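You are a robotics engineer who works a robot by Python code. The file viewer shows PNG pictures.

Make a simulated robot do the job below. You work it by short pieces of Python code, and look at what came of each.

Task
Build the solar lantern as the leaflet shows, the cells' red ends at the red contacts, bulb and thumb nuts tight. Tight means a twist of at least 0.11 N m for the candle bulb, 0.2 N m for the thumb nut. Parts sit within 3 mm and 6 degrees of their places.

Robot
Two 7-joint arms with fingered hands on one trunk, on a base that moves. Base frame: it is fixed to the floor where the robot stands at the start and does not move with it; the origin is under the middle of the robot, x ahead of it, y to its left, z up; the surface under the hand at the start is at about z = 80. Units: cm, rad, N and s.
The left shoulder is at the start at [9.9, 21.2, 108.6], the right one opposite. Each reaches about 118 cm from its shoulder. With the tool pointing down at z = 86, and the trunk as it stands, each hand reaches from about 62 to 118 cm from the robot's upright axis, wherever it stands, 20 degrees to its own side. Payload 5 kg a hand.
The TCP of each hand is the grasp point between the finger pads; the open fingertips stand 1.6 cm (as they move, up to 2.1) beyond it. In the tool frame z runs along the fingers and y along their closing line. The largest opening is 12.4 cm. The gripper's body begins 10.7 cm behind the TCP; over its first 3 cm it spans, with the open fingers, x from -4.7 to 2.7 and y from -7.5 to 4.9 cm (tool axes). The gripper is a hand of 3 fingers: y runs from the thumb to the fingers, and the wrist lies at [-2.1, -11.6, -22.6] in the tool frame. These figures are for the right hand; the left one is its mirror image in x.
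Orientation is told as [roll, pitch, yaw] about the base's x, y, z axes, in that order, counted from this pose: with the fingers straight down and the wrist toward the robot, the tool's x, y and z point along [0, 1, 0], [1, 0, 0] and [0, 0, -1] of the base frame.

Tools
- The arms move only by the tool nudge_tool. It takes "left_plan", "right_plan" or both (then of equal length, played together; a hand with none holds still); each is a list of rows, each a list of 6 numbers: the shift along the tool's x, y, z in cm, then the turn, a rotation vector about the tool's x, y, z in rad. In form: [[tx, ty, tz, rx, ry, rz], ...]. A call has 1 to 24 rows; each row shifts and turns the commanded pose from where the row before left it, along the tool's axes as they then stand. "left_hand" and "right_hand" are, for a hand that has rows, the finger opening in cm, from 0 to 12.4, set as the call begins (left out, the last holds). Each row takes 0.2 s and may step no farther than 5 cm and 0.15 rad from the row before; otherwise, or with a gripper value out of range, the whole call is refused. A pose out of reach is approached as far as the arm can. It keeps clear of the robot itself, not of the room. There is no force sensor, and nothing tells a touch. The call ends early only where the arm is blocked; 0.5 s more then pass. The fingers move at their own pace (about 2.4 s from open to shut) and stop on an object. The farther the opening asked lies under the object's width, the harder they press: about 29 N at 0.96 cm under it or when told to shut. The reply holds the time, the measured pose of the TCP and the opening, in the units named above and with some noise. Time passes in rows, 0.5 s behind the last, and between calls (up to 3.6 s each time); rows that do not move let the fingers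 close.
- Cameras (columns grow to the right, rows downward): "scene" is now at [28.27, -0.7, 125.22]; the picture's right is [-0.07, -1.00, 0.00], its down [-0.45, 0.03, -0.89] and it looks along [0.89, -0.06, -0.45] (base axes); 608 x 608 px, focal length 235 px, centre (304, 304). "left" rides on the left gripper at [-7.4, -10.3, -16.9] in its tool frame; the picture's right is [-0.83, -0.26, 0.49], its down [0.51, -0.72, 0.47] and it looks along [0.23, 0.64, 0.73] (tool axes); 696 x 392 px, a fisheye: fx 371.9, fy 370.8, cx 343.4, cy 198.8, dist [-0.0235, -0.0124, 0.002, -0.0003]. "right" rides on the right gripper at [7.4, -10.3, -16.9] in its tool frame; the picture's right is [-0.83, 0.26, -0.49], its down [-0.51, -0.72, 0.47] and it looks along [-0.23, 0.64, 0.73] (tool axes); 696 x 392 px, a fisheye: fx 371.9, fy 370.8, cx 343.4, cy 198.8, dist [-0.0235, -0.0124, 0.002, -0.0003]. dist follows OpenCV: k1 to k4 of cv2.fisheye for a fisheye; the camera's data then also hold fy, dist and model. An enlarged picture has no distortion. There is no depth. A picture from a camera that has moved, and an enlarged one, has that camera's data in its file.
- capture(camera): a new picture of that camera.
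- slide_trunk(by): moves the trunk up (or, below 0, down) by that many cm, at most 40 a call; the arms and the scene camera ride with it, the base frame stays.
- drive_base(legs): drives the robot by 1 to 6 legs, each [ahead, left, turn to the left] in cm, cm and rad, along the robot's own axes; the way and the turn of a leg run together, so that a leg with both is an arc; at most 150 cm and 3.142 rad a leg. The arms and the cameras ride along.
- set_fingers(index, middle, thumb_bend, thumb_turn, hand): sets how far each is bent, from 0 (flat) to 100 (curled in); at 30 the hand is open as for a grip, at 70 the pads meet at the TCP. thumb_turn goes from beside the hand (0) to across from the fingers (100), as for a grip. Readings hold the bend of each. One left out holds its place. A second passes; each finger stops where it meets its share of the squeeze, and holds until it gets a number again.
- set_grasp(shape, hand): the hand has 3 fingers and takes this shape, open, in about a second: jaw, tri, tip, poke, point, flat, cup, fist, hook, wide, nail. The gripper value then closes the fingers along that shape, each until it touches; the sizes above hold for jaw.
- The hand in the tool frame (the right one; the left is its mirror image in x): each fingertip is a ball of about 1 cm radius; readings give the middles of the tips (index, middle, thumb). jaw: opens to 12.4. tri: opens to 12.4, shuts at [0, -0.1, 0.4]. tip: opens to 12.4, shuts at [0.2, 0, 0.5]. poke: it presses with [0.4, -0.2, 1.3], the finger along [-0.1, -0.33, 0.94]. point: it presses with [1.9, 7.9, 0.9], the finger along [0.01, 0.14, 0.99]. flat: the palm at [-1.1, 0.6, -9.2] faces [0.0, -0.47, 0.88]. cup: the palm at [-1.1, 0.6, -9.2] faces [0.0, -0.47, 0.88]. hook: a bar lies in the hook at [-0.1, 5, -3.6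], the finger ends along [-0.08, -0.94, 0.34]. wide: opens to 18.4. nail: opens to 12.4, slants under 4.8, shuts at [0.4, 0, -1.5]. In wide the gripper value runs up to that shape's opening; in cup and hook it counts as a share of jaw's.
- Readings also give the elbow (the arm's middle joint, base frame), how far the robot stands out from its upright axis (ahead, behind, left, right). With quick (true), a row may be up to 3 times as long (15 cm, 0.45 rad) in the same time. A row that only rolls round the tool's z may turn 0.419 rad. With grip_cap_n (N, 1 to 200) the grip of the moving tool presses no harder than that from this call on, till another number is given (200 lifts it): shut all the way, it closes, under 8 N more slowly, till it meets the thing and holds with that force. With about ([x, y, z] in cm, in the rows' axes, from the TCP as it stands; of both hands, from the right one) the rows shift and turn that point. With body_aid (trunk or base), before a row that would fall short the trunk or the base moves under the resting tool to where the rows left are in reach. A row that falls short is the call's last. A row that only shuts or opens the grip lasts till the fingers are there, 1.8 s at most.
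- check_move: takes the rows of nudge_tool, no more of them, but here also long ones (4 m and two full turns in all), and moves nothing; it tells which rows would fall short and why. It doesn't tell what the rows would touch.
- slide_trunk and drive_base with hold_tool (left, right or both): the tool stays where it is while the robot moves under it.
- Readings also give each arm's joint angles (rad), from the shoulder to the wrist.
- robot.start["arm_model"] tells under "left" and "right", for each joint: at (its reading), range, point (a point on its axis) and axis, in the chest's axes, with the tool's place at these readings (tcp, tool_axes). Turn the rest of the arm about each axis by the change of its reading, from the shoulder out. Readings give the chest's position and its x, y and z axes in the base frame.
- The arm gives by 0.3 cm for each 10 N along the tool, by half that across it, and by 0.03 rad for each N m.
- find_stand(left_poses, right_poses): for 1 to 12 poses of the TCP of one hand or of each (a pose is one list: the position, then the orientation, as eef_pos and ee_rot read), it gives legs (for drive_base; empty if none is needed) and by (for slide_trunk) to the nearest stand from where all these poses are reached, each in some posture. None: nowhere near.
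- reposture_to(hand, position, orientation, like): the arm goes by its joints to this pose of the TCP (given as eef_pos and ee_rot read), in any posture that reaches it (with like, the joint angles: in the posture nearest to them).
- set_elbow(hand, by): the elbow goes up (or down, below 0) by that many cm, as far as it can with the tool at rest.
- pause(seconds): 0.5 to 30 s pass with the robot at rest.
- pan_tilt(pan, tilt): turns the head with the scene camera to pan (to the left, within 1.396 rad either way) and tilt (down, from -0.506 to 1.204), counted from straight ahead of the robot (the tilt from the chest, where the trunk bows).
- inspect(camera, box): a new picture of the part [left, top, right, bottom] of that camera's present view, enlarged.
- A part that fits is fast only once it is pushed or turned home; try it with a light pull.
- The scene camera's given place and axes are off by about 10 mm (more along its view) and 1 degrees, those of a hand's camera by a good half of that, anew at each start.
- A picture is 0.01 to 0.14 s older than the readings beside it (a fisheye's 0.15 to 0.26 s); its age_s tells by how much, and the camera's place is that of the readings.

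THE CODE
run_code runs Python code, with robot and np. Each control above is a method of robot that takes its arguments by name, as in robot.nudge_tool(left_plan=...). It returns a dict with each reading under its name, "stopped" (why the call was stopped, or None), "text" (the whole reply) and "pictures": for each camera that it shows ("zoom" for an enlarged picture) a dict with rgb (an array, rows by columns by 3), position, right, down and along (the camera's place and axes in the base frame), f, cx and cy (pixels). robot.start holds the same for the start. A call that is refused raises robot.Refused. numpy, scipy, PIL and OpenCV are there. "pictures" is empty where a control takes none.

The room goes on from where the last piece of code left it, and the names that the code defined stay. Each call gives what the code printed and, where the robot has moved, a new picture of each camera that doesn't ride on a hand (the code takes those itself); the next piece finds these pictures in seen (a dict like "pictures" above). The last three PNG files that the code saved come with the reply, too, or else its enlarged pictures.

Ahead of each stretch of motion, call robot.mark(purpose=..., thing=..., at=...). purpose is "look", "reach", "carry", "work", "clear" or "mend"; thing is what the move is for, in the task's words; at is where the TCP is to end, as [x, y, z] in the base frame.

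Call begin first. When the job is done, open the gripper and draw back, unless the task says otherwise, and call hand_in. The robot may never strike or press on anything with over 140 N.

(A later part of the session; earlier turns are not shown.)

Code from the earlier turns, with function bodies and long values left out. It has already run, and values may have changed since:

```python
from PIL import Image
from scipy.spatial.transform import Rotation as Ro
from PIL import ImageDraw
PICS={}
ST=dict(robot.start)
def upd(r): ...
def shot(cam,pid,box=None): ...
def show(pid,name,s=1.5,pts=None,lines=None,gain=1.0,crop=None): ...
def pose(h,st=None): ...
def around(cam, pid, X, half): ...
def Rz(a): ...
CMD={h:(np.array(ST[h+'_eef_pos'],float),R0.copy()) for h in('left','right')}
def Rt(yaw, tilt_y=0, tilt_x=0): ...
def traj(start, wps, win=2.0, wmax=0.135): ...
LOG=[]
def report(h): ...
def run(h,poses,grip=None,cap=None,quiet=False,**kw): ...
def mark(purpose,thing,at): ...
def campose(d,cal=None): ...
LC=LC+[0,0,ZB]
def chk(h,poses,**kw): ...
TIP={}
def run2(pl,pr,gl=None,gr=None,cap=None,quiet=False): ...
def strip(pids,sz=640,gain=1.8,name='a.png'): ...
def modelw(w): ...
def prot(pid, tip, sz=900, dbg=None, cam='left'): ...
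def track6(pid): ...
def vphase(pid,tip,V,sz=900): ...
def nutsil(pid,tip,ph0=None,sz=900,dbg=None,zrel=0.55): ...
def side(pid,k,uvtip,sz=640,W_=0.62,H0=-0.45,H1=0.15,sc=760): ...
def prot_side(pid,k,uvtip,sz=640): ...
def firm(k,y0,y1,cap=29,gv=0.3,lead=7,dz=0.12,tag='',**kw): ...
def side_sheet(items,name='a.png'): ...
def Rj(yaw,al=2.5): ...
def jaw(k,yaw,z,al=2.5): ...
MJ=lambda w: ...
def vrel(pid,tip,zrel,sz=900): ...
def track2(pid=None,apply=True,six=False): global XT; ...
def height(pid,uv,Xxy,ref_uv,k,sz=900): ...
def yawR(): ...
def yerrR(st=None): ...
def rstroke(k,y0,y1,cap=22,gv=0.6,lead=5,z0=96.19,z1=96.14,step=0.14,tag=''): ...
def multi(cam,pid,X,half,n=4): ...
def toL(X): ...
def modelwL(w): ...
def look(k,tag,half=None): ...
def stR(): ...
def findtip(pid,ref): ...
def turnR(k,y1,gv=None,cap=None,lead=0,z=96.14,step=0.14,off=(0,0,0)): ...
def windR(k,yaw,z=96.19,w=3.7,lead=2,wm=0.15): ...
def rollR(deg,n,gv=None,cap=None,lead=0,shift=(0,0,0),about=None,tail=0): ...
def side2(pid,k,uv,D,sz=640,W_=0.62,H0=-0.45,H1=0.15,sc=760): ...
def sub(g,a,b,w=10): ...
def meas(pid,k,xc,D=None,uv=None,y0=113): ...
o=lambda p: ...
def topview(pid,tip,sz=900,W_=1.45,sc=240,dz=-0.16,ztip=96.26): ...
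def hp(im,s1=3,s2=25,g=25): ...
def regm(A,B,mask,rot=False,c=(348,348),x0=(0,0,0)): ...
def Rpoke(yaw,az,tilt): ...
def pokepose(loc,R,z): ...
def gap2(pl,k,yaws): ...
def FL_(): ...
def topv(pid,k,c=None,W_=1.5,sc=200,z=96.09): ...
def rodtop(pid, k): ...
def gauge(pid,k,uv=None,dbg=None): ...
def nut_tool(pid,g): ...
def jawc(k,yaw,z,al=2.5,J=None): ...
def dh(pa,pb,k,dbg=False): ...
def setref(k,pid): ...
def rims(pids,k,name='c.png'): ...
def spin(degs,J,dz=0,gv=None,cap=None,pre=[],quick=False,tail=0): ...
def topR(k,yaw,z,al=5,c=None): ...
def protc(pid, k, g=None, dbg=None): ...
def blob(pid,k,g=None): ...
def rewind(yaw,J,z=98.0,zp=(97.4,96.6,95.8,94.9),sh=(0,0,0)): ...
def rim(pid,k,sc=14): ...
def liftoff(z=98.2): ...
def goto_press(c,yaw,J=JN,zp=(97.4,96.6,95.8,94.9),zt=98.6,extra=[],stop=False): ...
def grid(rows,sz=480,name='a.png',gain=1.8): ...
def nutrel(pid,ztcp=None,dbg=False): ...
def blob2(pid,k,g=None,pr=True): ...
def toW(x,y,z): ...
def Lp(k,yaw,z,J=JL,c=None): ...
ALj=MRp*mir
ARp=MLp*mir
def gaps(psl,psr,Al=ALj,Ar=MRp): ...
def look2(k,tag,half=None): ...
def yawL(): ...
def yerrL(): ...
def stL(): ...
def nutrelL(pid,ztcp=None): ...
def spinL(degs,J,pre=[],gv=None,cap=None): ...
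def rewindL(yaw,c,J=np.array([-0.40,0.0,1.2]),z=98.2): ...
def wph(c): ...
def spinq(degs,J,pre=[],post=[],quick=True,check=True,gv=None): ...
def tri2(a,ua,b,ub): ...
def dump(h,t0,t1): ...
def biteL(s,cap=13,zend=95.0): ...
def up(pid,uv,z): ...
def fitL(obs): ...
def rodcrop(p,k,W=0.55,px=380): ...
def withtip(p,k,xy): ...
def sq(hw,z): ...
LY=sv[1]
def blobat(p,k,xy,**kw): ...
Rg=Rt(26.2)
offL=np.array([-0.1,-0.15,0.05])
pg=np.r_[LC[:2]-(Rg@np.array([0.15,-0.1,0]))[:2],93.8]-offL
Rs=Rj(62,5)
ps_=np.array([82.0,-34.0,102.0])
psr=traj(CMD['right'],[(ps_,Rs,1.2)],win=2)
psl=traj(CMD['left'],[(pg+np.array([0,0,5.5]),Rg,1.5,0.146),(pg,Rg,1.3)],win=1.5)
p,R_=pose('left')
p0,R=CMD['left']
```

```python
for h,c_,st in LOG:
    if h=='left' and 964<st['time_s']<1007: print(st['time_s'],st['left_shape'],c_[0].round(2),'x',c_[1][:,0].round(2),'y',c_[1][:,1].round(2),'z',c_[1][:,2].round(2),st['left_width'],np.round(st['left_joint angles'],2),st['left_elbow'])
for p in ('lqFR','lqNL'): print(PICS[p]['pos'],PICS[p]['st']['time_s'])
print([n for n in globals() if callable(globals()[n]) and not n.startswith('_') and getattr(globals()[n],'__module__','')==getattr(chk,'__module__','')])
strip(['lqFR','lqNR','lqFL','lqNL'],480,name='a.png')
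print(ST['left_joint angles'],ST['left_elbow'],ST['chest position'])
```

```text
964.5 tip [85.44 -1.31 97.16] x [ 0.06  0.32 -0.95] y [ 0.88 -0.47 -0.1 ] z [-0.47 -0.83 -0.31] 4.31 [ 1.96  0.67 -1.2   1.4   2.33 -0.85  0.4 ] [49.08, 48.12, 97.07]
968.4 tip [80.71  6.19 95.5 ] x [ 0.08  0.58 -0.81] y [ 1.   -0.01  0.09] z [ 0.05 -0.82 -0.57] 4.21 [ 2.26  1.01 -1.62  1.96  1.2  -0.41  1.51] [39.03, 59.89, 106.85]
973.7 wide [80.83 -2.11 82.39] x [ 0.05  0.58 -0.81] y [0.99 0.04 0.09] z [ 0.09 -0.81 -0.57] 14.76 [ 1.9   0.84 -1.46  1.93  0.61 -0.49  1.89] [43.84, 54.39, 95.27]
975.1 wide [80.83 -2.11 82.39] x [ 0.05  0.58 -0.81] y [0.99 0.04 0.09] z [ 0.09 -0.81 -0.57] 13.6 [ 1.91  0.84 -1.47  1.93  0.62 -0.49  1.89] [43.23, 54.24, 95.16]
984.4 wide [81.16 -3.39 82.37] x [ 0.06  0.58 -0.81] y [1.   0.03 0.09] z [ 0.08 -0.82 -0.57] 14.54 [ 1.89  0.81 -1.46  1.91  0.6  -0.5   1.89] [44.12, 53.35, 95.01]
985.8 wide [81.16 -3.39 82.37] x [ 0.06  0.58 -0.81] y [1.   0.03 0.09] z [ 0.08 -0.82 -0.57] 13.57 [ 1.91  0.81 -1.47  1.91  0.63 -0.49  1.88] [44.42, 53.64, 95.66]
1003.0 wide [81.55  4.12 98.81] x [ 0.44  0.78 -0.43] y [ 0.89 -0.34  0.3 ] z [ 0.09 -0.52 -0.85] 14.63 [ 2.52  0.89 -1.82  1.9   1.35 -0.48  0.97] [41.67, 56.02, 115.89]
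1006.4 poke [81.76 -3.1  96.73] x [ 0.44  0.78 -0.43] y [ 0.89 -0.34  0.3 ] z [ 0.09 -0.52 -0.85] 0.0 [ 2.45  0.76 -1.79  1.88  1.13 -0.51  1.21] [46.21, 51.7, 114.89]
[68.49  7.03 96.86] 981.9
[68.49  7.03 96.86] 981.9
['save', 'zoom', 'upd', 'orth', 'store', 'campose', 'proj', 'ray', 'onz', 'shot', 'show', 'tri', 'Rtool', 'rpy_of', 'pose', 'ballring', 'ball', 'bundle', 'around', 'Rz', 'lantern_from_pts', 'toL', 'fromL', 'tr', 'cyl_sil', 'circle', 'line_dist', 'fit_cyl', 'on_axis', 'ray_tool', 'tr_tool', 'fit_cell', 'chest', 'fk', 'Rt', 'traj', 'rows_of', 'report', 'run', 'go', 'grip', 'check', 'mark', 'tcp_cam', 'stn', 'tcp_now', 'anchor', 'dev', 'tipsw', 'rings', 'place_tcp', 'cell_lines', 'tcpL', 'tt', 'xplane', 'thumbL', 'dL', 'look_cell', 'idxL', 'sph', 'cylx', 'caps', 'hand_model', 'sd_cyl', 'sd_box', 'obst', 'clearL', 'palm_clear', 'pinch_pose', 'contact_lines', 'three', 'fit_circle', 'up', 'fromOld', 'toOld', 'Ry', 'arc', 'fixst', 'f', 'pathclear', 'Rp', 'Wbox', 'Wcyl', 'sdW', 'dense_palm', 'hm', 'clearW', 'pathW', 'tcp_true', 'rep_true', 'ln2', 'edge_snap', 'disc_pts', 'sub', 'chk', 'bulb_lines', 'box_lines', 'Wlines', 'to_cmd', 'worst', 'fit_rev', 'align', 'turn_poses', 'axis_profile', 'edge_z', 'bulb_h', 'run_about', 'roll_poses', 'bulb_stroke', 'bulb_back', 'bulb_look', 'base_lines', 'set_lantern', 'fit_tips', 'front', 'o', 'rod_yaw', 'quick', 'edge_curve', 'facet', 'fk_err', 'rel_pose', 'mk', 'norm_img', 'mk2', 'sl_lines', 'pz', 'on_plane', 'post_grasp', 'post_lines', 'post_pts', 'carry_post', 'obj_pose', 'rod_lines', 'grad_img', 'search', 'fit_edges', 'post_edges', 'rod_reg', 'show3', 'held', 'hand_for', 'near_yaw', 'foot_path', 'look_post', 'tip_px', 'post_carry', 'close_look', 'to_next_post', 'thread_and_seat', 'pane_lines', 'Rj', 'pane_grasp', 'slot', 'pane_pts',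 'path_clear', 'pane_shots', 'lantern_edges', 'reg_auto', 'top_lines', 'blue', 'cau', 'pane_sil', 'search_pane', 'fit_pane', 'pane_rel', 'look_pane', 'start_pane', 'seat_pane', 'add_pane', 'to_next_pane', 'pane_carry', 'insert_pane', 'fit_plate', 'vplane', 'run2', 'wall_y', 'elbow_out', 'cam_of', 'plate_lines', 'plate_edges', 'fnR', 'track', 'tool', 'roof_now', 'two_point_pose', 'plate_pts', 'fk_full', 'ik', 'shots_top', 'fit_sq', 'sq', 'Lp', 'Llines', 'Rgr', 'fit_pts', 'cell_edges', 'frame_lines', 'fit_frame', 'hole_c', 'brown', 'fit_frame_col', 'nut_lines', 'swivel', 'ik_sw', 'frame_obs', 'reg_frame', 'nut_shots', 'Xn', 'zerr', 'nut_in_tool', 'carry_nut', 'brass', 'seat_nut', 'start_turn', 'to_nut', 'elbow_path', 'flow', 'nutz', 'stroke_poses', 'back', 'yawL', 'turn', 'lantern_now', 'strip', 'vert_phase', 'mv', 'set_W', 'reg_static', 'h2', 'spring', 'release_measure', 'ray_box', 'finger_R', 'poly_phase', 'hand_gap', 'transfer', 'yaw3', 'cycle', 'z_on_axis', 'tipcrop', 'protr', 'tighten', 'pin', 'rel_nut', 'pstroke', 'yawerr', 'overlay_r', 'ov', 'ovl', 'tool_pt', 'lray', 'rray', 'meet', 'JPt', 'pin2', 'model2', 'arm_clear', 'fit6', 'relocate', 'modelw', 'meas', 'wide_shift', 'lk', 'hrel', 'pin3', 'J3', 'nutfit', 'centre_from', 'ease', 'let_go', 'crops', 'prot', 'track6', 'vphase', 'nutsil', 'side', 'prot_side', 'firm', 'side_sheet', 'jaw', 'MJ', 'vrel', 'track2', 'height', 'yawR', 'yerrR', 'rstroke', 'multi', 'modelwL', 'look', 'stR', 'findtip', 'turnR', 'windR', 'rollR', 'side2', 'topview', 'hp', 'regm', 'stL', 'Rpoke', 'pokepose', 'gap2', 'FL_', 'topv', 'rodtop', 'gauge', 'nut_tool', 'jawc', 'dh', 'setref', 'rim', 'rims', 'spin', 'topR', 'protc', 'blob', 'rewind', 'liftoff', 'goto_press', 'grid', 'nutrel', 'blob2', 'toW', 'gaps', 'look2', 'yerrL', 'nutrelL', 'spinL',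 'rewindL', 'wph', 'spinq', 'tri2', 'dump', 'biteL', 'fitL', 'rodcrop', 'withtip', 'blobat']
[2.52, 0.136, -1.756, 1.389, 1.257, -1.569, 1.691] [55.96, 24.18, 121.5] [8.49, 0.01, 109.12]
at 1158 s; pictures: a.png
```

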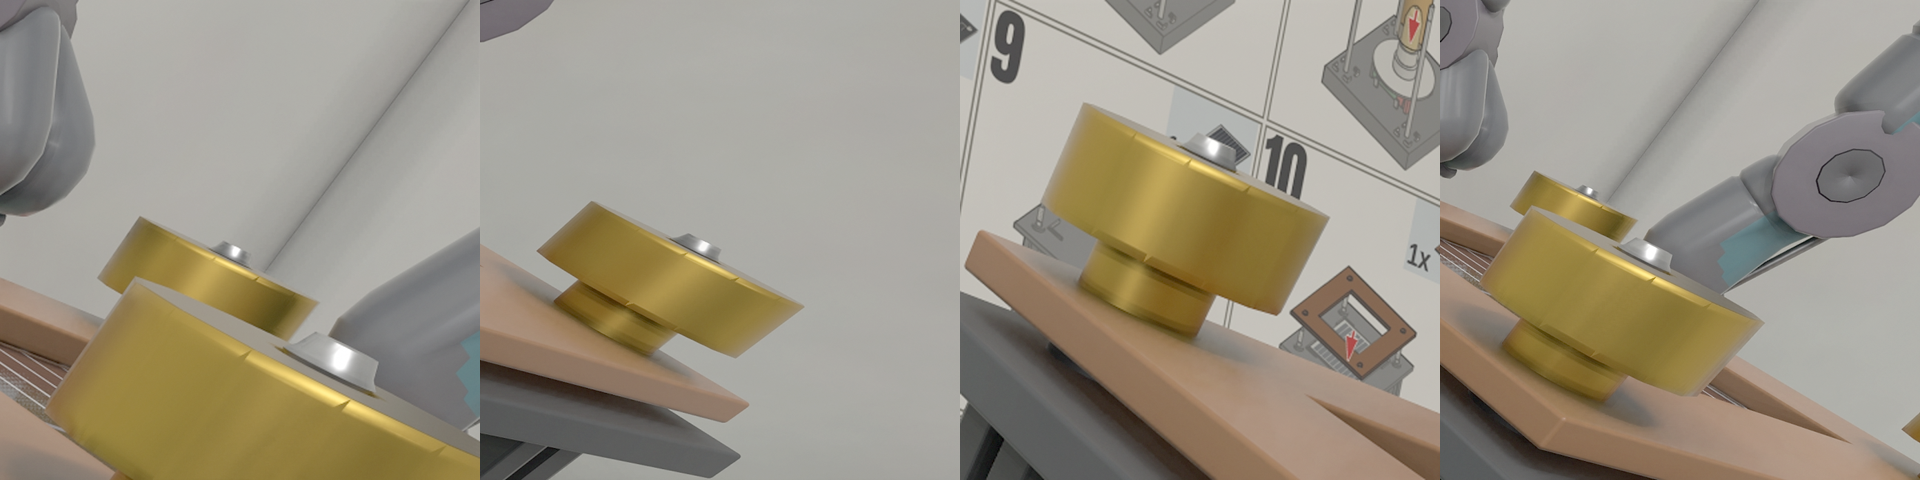

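```python
obs=[(k,up('sM2',np.array(u)*PICS['sM2']['rgb'].shape[0]/900,96.27)) for k,u in (('NL',(283,340)),('FL',(495,287)),('NR',(431,448)),('FR',(658,384)))]; fitL(obs)
R984=[c_[1] for h,c_,st in LOG if h=='left' and abs(st['time_s']-984.4)<0.05][0]
def sdbox(P,c,h): q=np.abs(P-c)-h; return np.linalg.norm(np.maximum(q,0),axis=1)+np.minimum(q.max(1),0)
def lant_sd(P,c=None,th=None):
    c=LC[:2] if c is None else c; th=LY if th is None else th
    L=np.c_[(P[:,:2]-c)@np.array([[np.cos(th),-np.sin(th)],[np.sin(th),np.cos(th)]]),P[:,2]]
    o=dict(base=sdbox(L,np.array([0,0,81.25]),np.array([6.8,6.8,1.0])),body=sdbox(L,np.array([0,0,88]),np.array([5.95,5.95,5.75])),roof=sdbox(L,np.array([0,0,94.17]),np.array([6.85,6.85,0.52])))
    o['nut']=sdbox(np.abs(L),np.array([5,5,95.5]),np.array([1.3,1.3,0.8])); o['table']=P[:,2]-80.25; o['ltray']=sdbox(P,np.array([82,24,81.2]),np.array([22,20.7,1.4])); return o
def clr(poses,w,c=None,th=None):
    M=modelwL(w)
    for p,R in poses:
        best={}
        for n,X in M.items():
            for k,d in lant_sd(p+X@R.T,c,th).items():
                if k not in best or d.min()<best[k][0]: best[k]=(round(float(d.min()),1),n)
        print(p.round(1),sorted(best.items(),key=lambda x:x[1][0])[:3])
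al=np.degrees(LY)+180; RB=Rz(np.radians(al-93))@R984; nB=np.array([np.cos(np.radians(al)),np.sin(np.radians(al)),0]); PB=np.r_[LC[:2],82.35]+4.2*nB; print(PB,RB.round(2))
p0,R_0=CMD['left']
psl=traj(CMD['left'],[(p0+np.array([0,0,2.0]),R_0,1.2),(np.r_[LC[:2],99.5]+12*nB,(Ro.from_matrix([R_0,RB]).mean(weights=[0.35,0.65])).as_matrix(),2.5),(np.r_[LC[:2],90]+13.5*nB,RB,2.5),(PB-2.0*RB[:,2],RB,2.0),(PB,RB,0.9)],win=2)
print(len(psl)); clr(psl[:2],12); clr(psl[2:],16)
chk('left',psl); print(gaps(psl,[pose('right')],np.vstack(list(modelwL(16).values()))[::3],ARp))
```

```text
centre [ 85.66 -12.53] yaw -63.7 res [0.07 0.21 0.07 0.1 ]
[83.946 -8.882 82.35 ] [[-0.17  0.9   0.39]
 [ 0.56  0.42 -0.72]
 [-0.81  0.09 -0.57]]
20
[ 86.1 -12.6  97.3] [('roof', (1.4, 'mtip')), ('nut', (1.6, 'mtip')), ('body', (2.5, 'itip'))]
[ 86.  -12.5  98.2] [('nut', (1.9, 'mtip')), ('roof', (2.2, 'itip')), ('body', (3.3, 'itip'))]
[ 85.6 -11.7  98.9] [('nut', (3.1, 'mtip')), ('roof', (3.7, 'ttip')), ('body', (4.9, 'ttip'))]
[84.6 -9.8 99.2] [('nut', (2.8, 'ttip')), ('roof', (3.8, 'ttip')), ('body', (5.1, 'ttip'))]
[83.5 -7.6 99.3] [('nut', (2.8, 'ttip')), ('roof', (3.8, 'ttip')), ('body', (5.1, 'ttip'))]
[82.4 -5.5 99.4] [('nut', (3.2, 'ttip')), ('roof', (4.0, 'ttip')), ('body', (5.5, 'ttip'))]
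[81.3 -3.3 99.4] [('nut', (4.6, 'itip')), ('roof', (5.0, 'ttip')), ('body', (6.6, 'ttip'))]
[80.5 -2.  98.4] [('nut', (5.1, 'itip')), ('roof', (5.5, 'ttip')), ('body', (7.0, 'ttip'))]
[80.3 -1.4 96.2] [('roof', (4.8, 'itip')), ('nut', (5.0, 'itip')), ('body', (6.3, 'itip'))]
[80.1 -1.1 93.8] [('roof', (4.6, 'itip')), ('nut', (5.3, 'itip')), ('body', (5.9, 'itip'))]
[80.  -0.8 91.5] [('roof', (4.9, 'itip')), ('nut', (5.9, 'itip')), ('body', (6.0, 'itip'))]
[80.2 -1.2 89.6] [('roof', (5.1, 'itip')), ('body', (5.6, 'itip')), ('ltray', (5.6, 'mtip'))]
[80.8 -2.4 88.2] [('ltray', (4.4, 'mtip')), ('body', (4.5, 'itip')), ('roof', (4.8, 'idist'))]
[81.4 -3.8 86.9] [('body', (3.3, 'itip')), ('ltray', (3.7, 'mdist')), ('roof', (4.5, 'idist'))]
[82.  -5.1 85.7] [('body', (2.3, 'itip')), ('base', (2.9, 'ttip')), ('ltray', (3.2, 'mdist'))]
[82.7 -6.5 84.4] [('base', (1.7, 'ttip')), ('body', (1.8, 'itip')), ('table', (2.4, 'ttip'))]
[83.2 -7.5 83.5] [('base', (1.3, 'ttip')), ('table', (1.4, 'ttip')), ('body', (1.5, 'iprox'))]
[83.6 -8.2 82.9] [('body', (0.8, 'iprox')), ('table', (0.8, 'ttip')), ('base', (1.2, 'ttip'))]
[83.9 -8.7 82.5] [('body', (0.5, 'iprox')), ('table', (0.5, 'ttip')), ('base', (1.0, 'tdist'))]
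[83.9 -8.9 82.4] [('body', (0.3, 'iprox')), ('table', (0.3, 'ttip')), ('base', (0.9, 'tdist'))]
every row is in reach
left fingertips at the last pose, as now bent (base frame): [[90.1, -7.1, 83.4], [89.8, -5.6, 81.5], [77.8, -12.0, 81.6]]
[2.9, 3.0, 5.1, 9.3, 14.3, 19.2, 24.0, 26.3, 27.6, 28.7, 29.9, 30.2, 29.7, 29.2, 28.6, 28.1, 27.8, 27.5, 27.1, 27.0]
at 1158 s; pictures: scene
```

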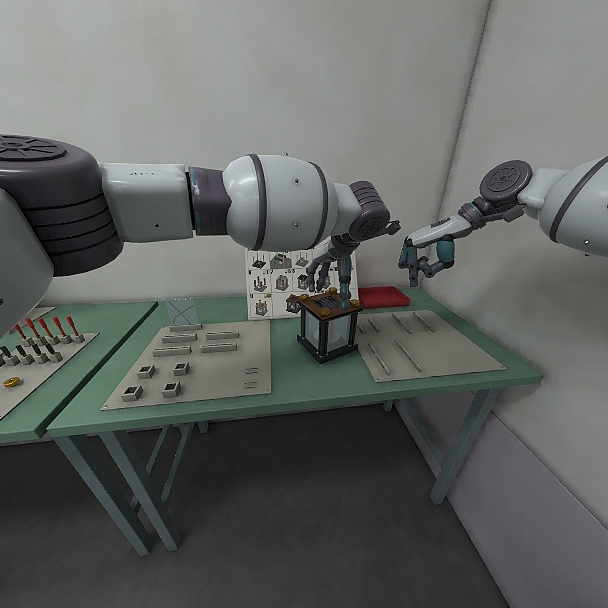

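```python
PB=np.r_[LC[:2],82.35]+4.6*nB+np.array([0.12,0.08,0])
psl=traj(CMD['left'],[(p0+np.array([0,0,2.0]),R_0,1.2),(np.r_[LC[:2],99.5]+11*nB,(Ro.from_matrix([R_0,RB]).mean(weights=[0.35,0.65])).as_matrix(),2.6),(np.r_[LC[:2],90]+12*nB,RB,2.6),(PB-2.0*RB[:,2],RB,2.0),(PB,RB,0.9)],win=2)
mark('mend','lantern',PB); run('left',psl,grip=15.6,cap=25,quiet=True); report('left'); print(ST['left_fingertips'],ST['left_elbow'])
p,R=pose('left'); print([toL(p+R@np.array(t)).round(2) for t in ST['left_fingertips']])
around('scene','sN0',np.array([84,-10,87]),60); strip(['sN0'],900,name='a.png'); shot('left','lN00'); show('lN00','b.png',s=2,gain=1.8)
```

```text
left t 1162.2 pos [83.87 -8.5  82.51] err [-0.019 -0.057  0.16 ] rot err(deg) [ 0.18   0.394 -0.026] w 15.58 stopped None
[[-0.78, 8.64, -0.56], [1.65, 8.68, -0.65], [0.0, -8.85, -0.77]] [50.74, 45.6, 99.66]
[array([-4.38,  8.62, 84.24]), array([-5.86,  8.86, 82.33]), array([-5.41, -8.74, 82.16])]
at 1162 s; pictures: scene, a.png, b.png
```

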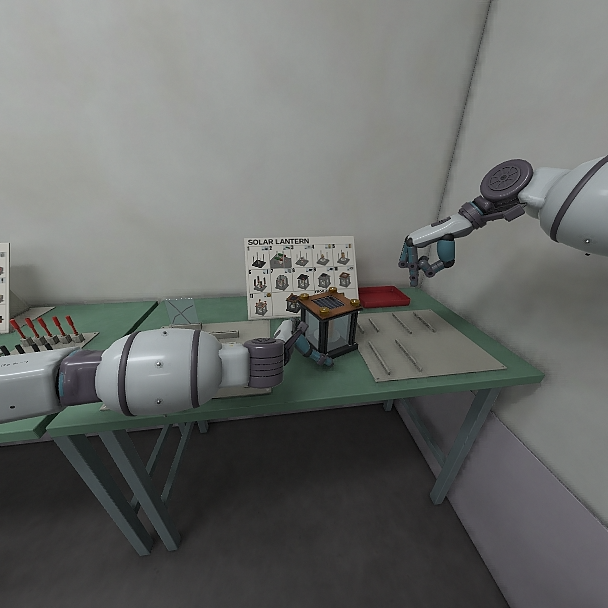

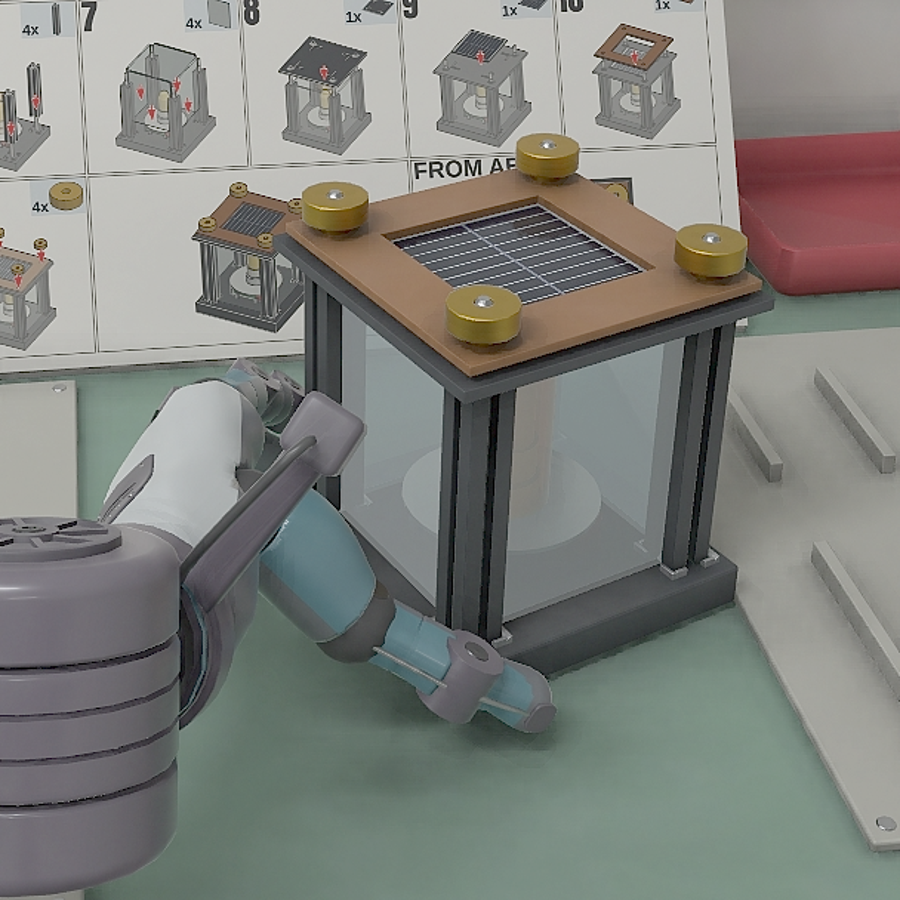

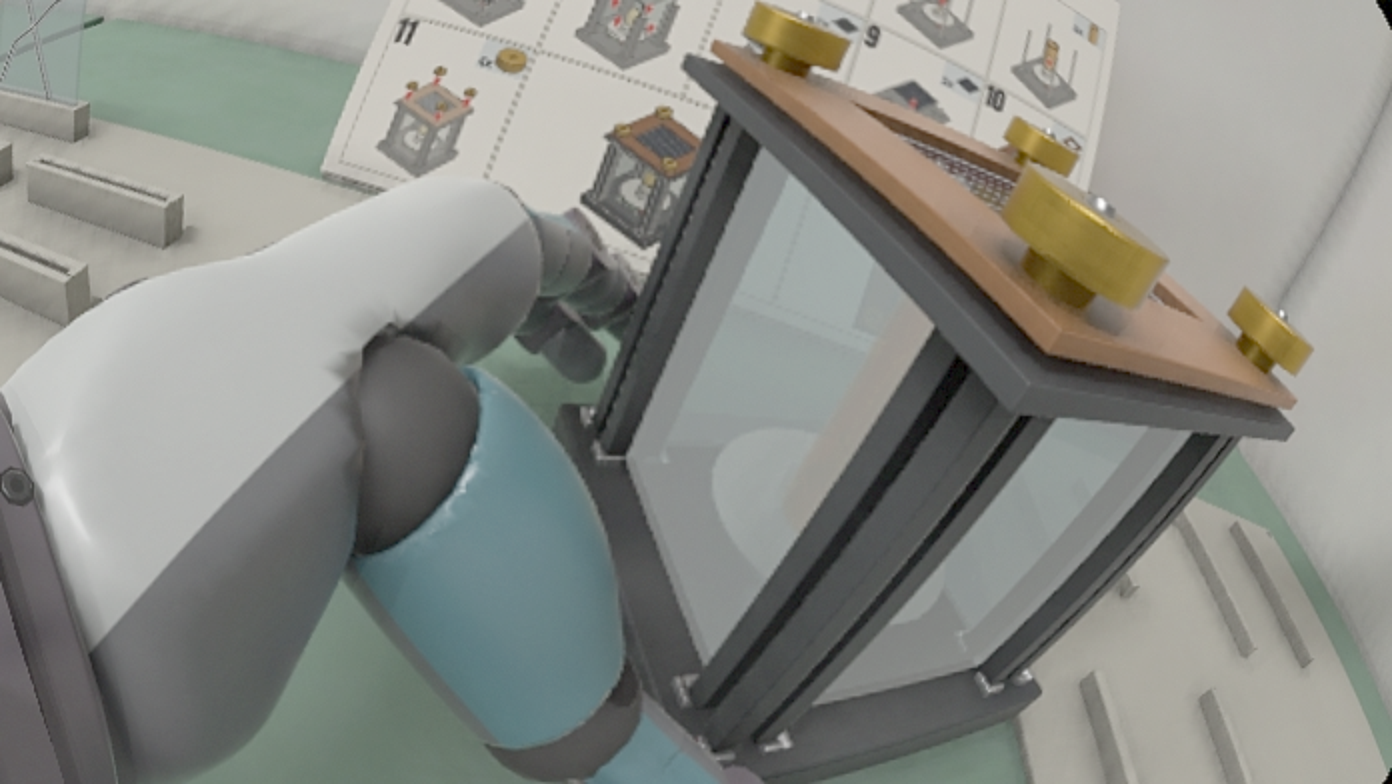

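```python
def sides(tag,ks=('FL','NL','NR','FR')):
    for k in ks: around('left','lS'+tag+k,np.array([*TIP[k][:2],95.7]),dict(FL=30,NL=36,NR=55,FR=34)[k])
sides('0')
p0,R=CMD['left']; s=np.array([0,0,-0.3])-0.3*nB
mark('mend','lantern',p0+s); run('left',[(p0+s,R),(p0+s,R)],quiet=True)
run('left',[(p0+s,R)],grip=12.5,cap=25,quiet=True); report('left'); print(ST['left_fingertips'])
p,R=pose('left'); print([toL(p+R@np.array(t)).round(2) for t in ST['left_fingertips']])
upd(robot.set_grasp(shape='jaw',hand='right'))
sides('1'); grid([['lS0'+k for k in ('FL','NL','NR','FR')],['lS1'+k for k in ('FL','NL','NR','FR')]],name='a.png')
around('scene','sN1',np.array([84,-10,87]),60); strip(['sN1'],900,name='b.png')
```

```text
left t 1164.3 pos [83.95 -8.5  82.24] err [-0.072  0.212  0.19 ] rot err(deg) [-0.2    0.534  0.062] w 13.27 stopped None
[[-0.76, 7.46, 0.18], [1.65, 7.41, 0.32], [-0.02, -7.72, -0.01]]
[array([-3.8 ,  7.55, 83.39]), array([-5.07,  7.7 , 81.34]), array([-4.7 , -7.52, 81.61])]
at 1165 s; pictures: scene, a.png, b.png
```

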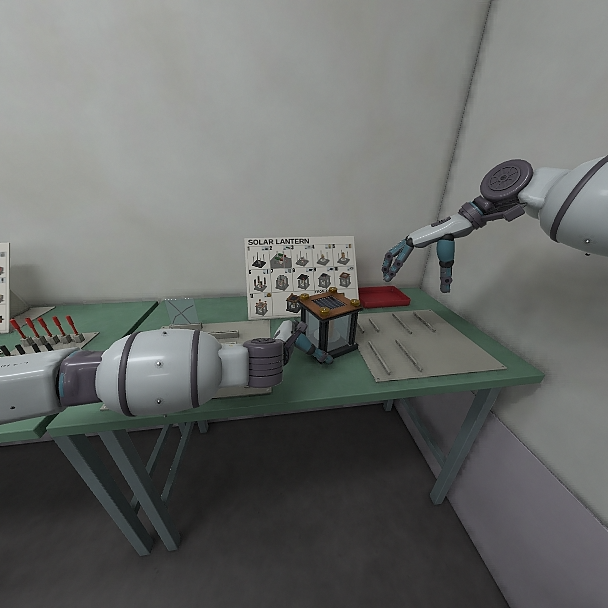

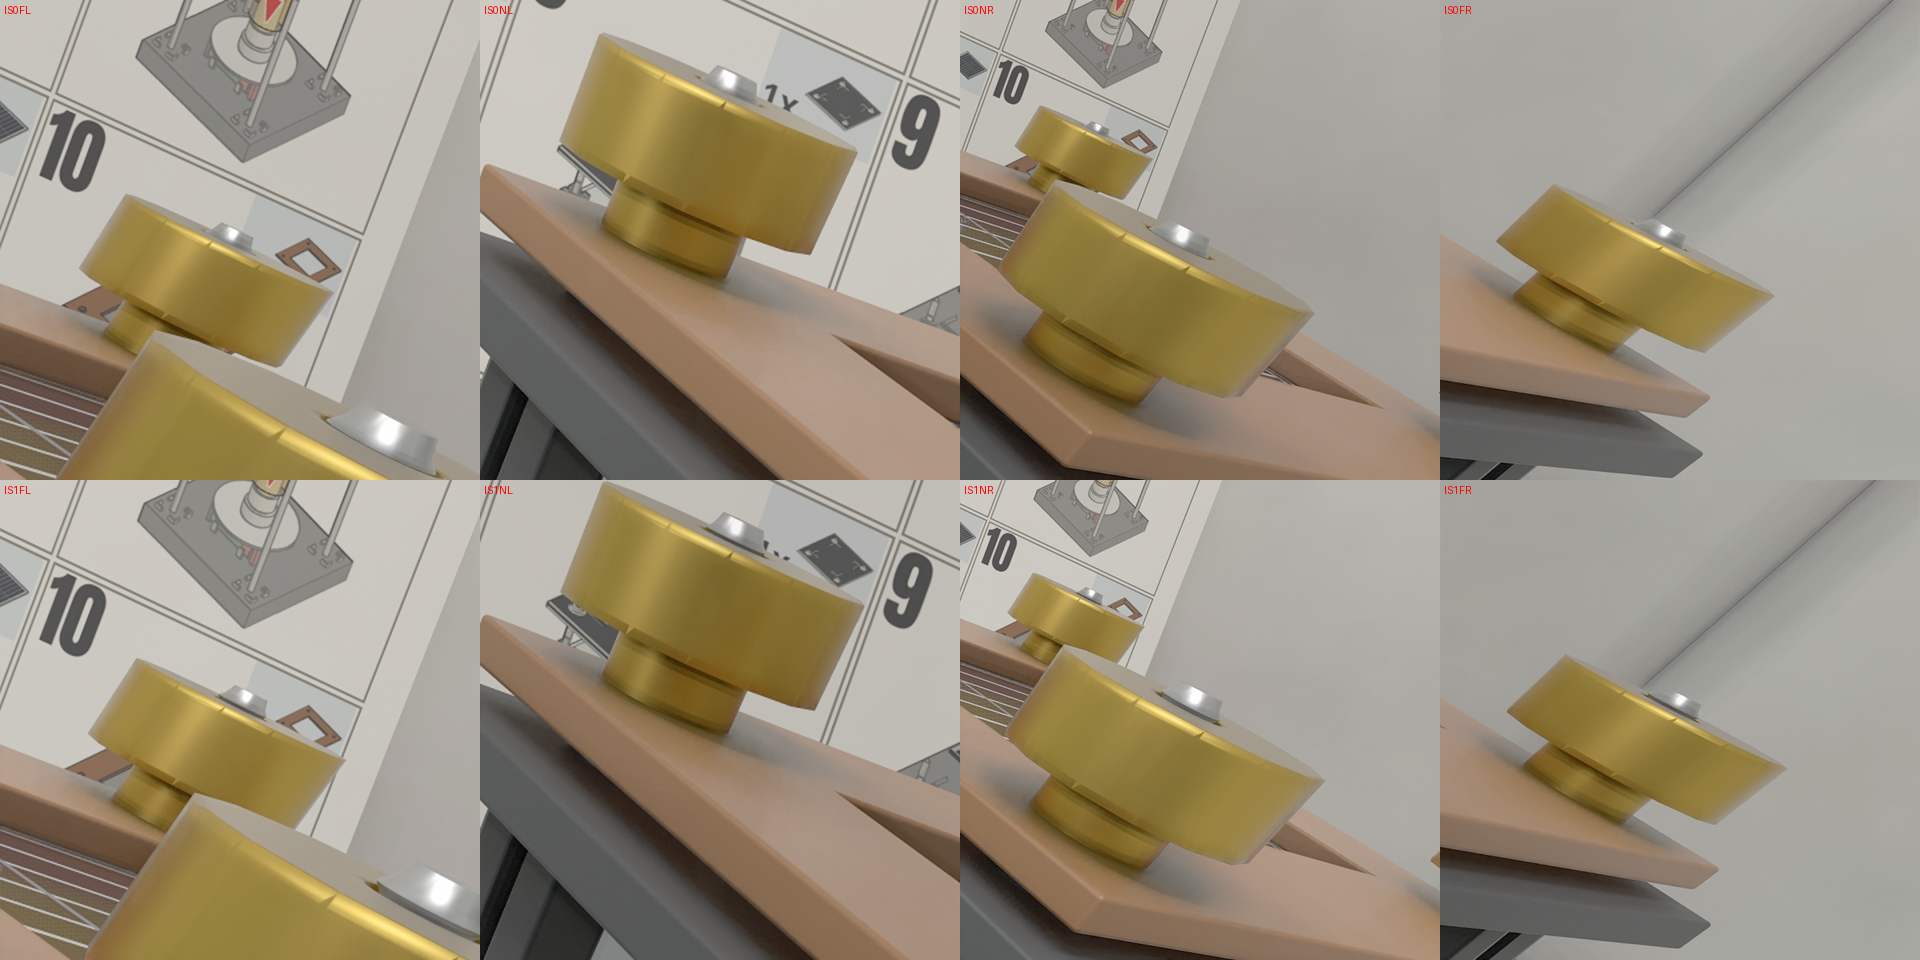

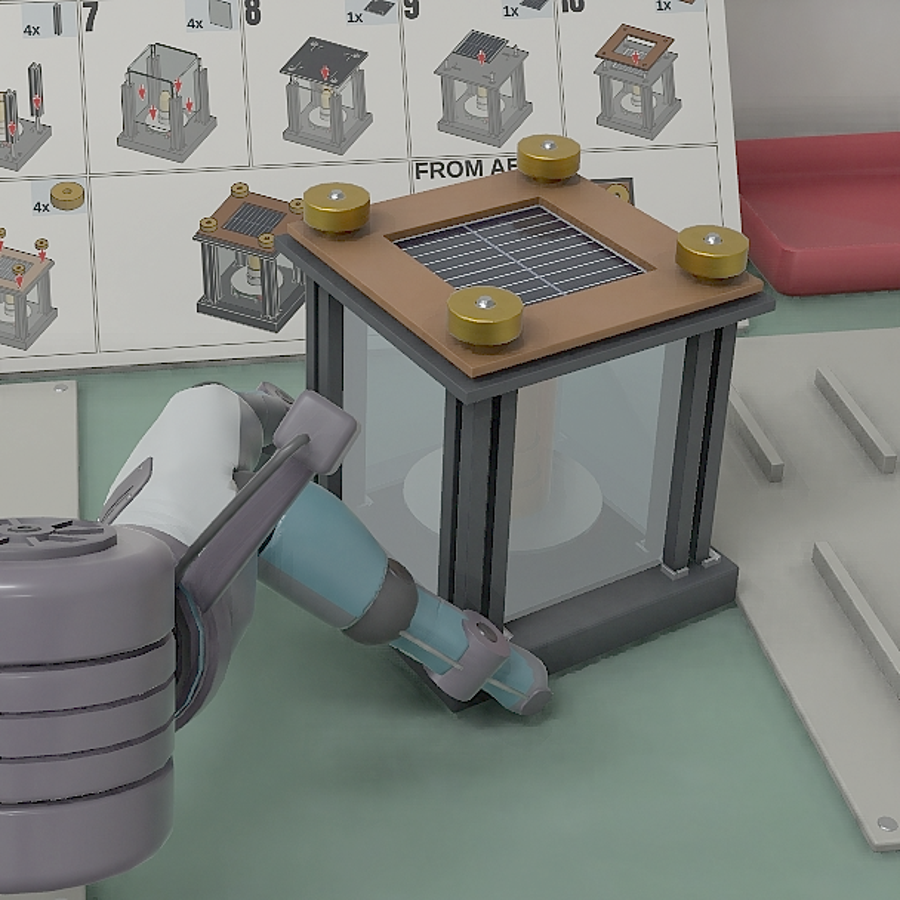

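```python
UV0=dict(FL=(235,226),NL=(735-480,71),NR=(1186-960,227),FR=(1670-1440,224)); UV1=dict(FL=(246,690-480),NL=(741-480,518-480),NR=(1199-960,687-480),FR=(1685-1440,695-480))
items=[]
for k in ('FL','NL','NR','FR'):
    items+=[('lS0'+k,k,UV0[k],480),('lS1'+k,k,UV1[k],480)]
    print(k,prot_side('lS0'+k,k,UV0[k],480),prot_side('lS1'+k,k,UV1[k],480))
side_sheet(items,'a.png')
```

```text
FL (np.float64(0.1506), np.float64(0.97)) (np.float64(0.1741), np.float64(0.98))
NL (np.float64(0.1599), np.float64(1.38)) (np.float64(0.1609), np.float64(1.05))
NR (np.float64(0.1562), np.float64(1.24)) (np.float64(0.1645), np.float64(0.99))
FR (np.float64(0.1535), np.float64(0.98)) (np.float64(0.1757), np.float64(1.01))
at 1165 s; pictures: a.png
```

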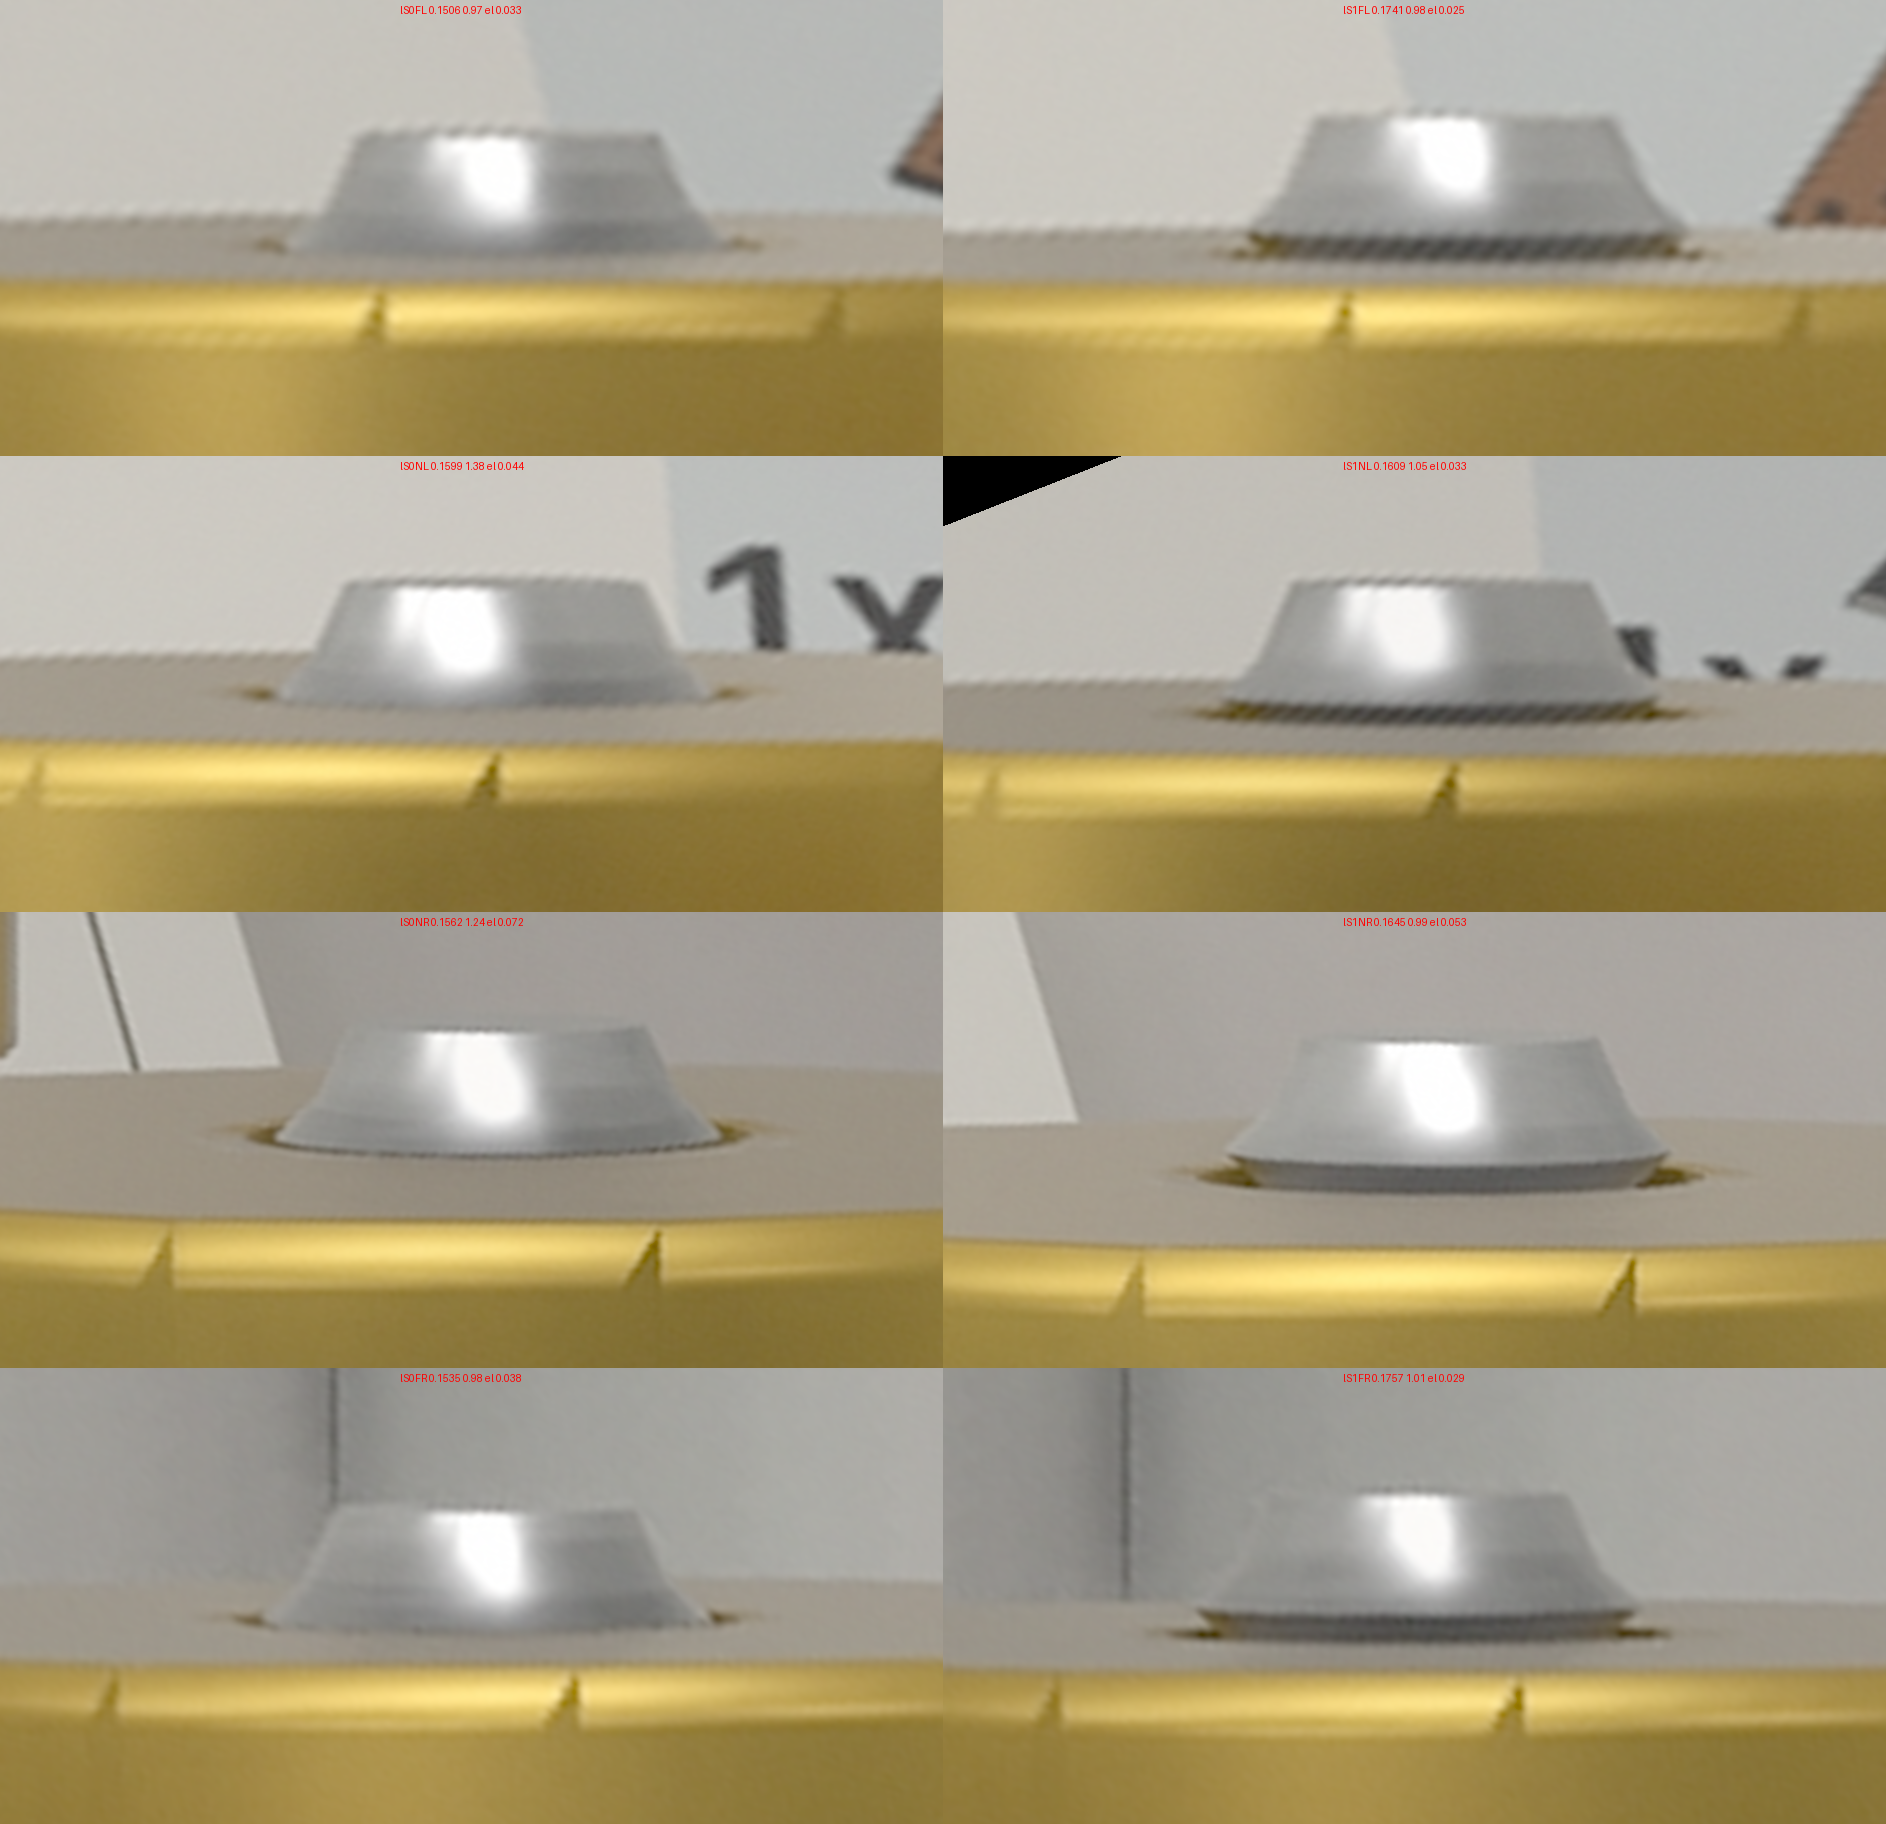

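```python
out=[]
for k,W_ in (('FR',2.4),('NL',2.4)):
    row=[]
    for t,UV in (('0',UV0),('1',UV1)):
        pid='lS'+t+k; D=np.linalg.norm((TIP[k]-campose(PICS[pid])[0])[:2])
        im=side2(pid,k,UV[k],D,sz=480,W_=W_,H0=-2.9,H1=0.2,sc=200); row.append((255*(im.clip(0,255)/255)**(1/1.8)).astype(np.uint8))
    out.append(np.hstack(row))
Image.fromarray(np.vstack(out)).save('a.png')
```

```text
at 1165 s; pictures: a.png
```

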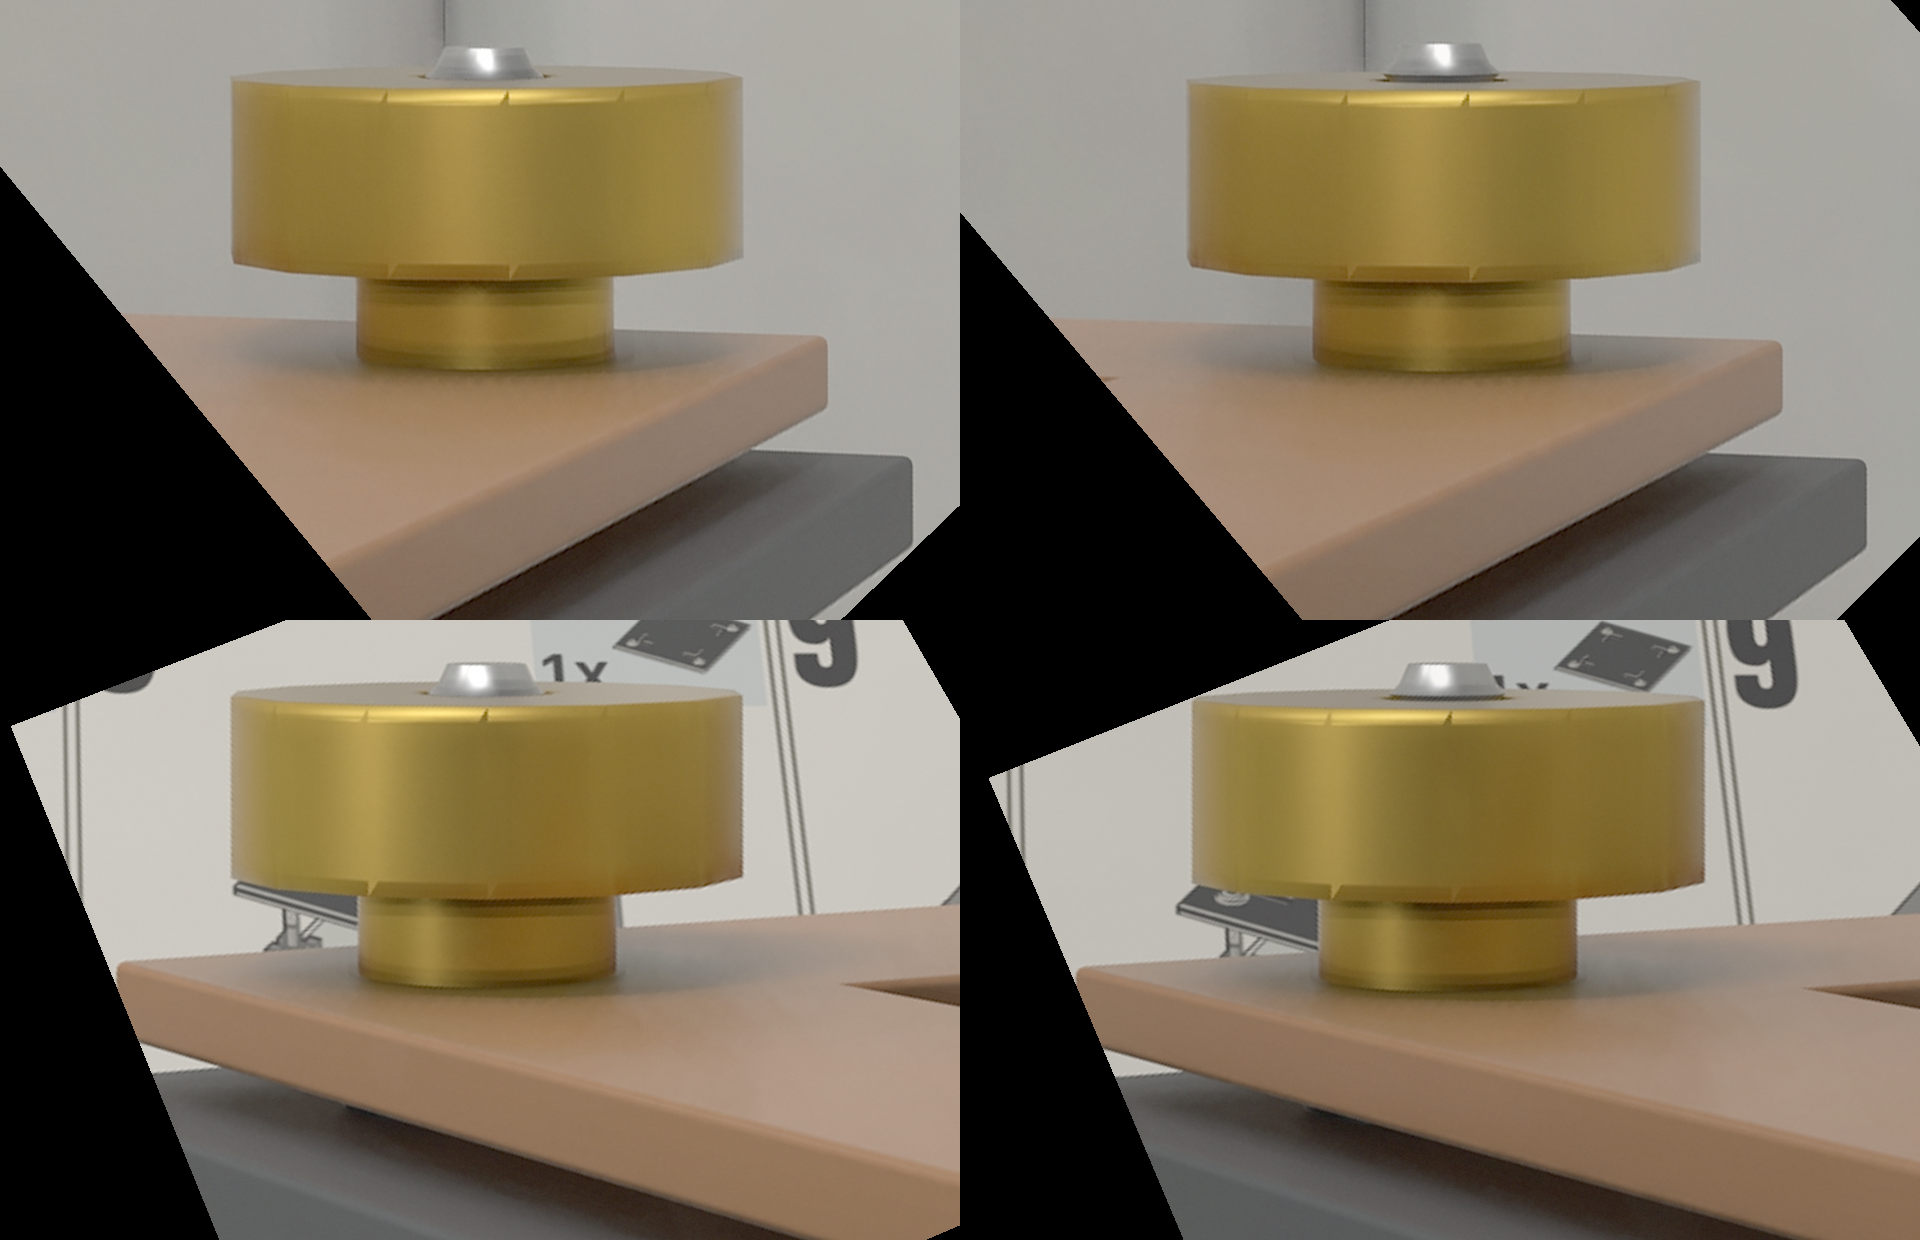

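```python
def band(pid,uv,D,sz=480):
    im=side2(pid,None,uv,D,sz=sz,W_=0.62,H0=-0.45,H1=0.15,sc=760); return im
def lab(im,t):
    a=Image.fromarray((255*(im.clip(0,255)/255)**(1/1.8)).astype(np.uint8)[60:380,150:790]); ImageDraw.Draw(a).text((4,4),t,fill=(255,0,0)); return np.array(a)
oldT=dict(FR=(86.4,-12.1),NR=(76.4,-12.6),FL=(85.9,-2.1),NL=(75.9,-2.6)); UVq=dict(FR=(237,244),NR=(703-480,238),FL=(1218-960,143),NL=(1650-1440,241))
rows=[]
for k in ('FL','NL','NR','FR'):
    D=np.linalg.norm(np.array(oldT[k])-campose(PICS['lq'+k])[0][:2]); D1=np.linalg.norm((TIP[k]-campose(PICS['lS1'+k])[0])[:2])
    rows.append(np.hstack([lab(band('lq'+k,UVq[k],D),k+' t=982'),lab(band('lS0'+k,UV0[k],D1),k+' untouched'),lab(band('lS1'+k,UV1[k],D1),k+' now')]))
Image.fromarray(np.vstack(rows)).save('a.png')
```

```text
at 1165 s; pictures: a.png
```

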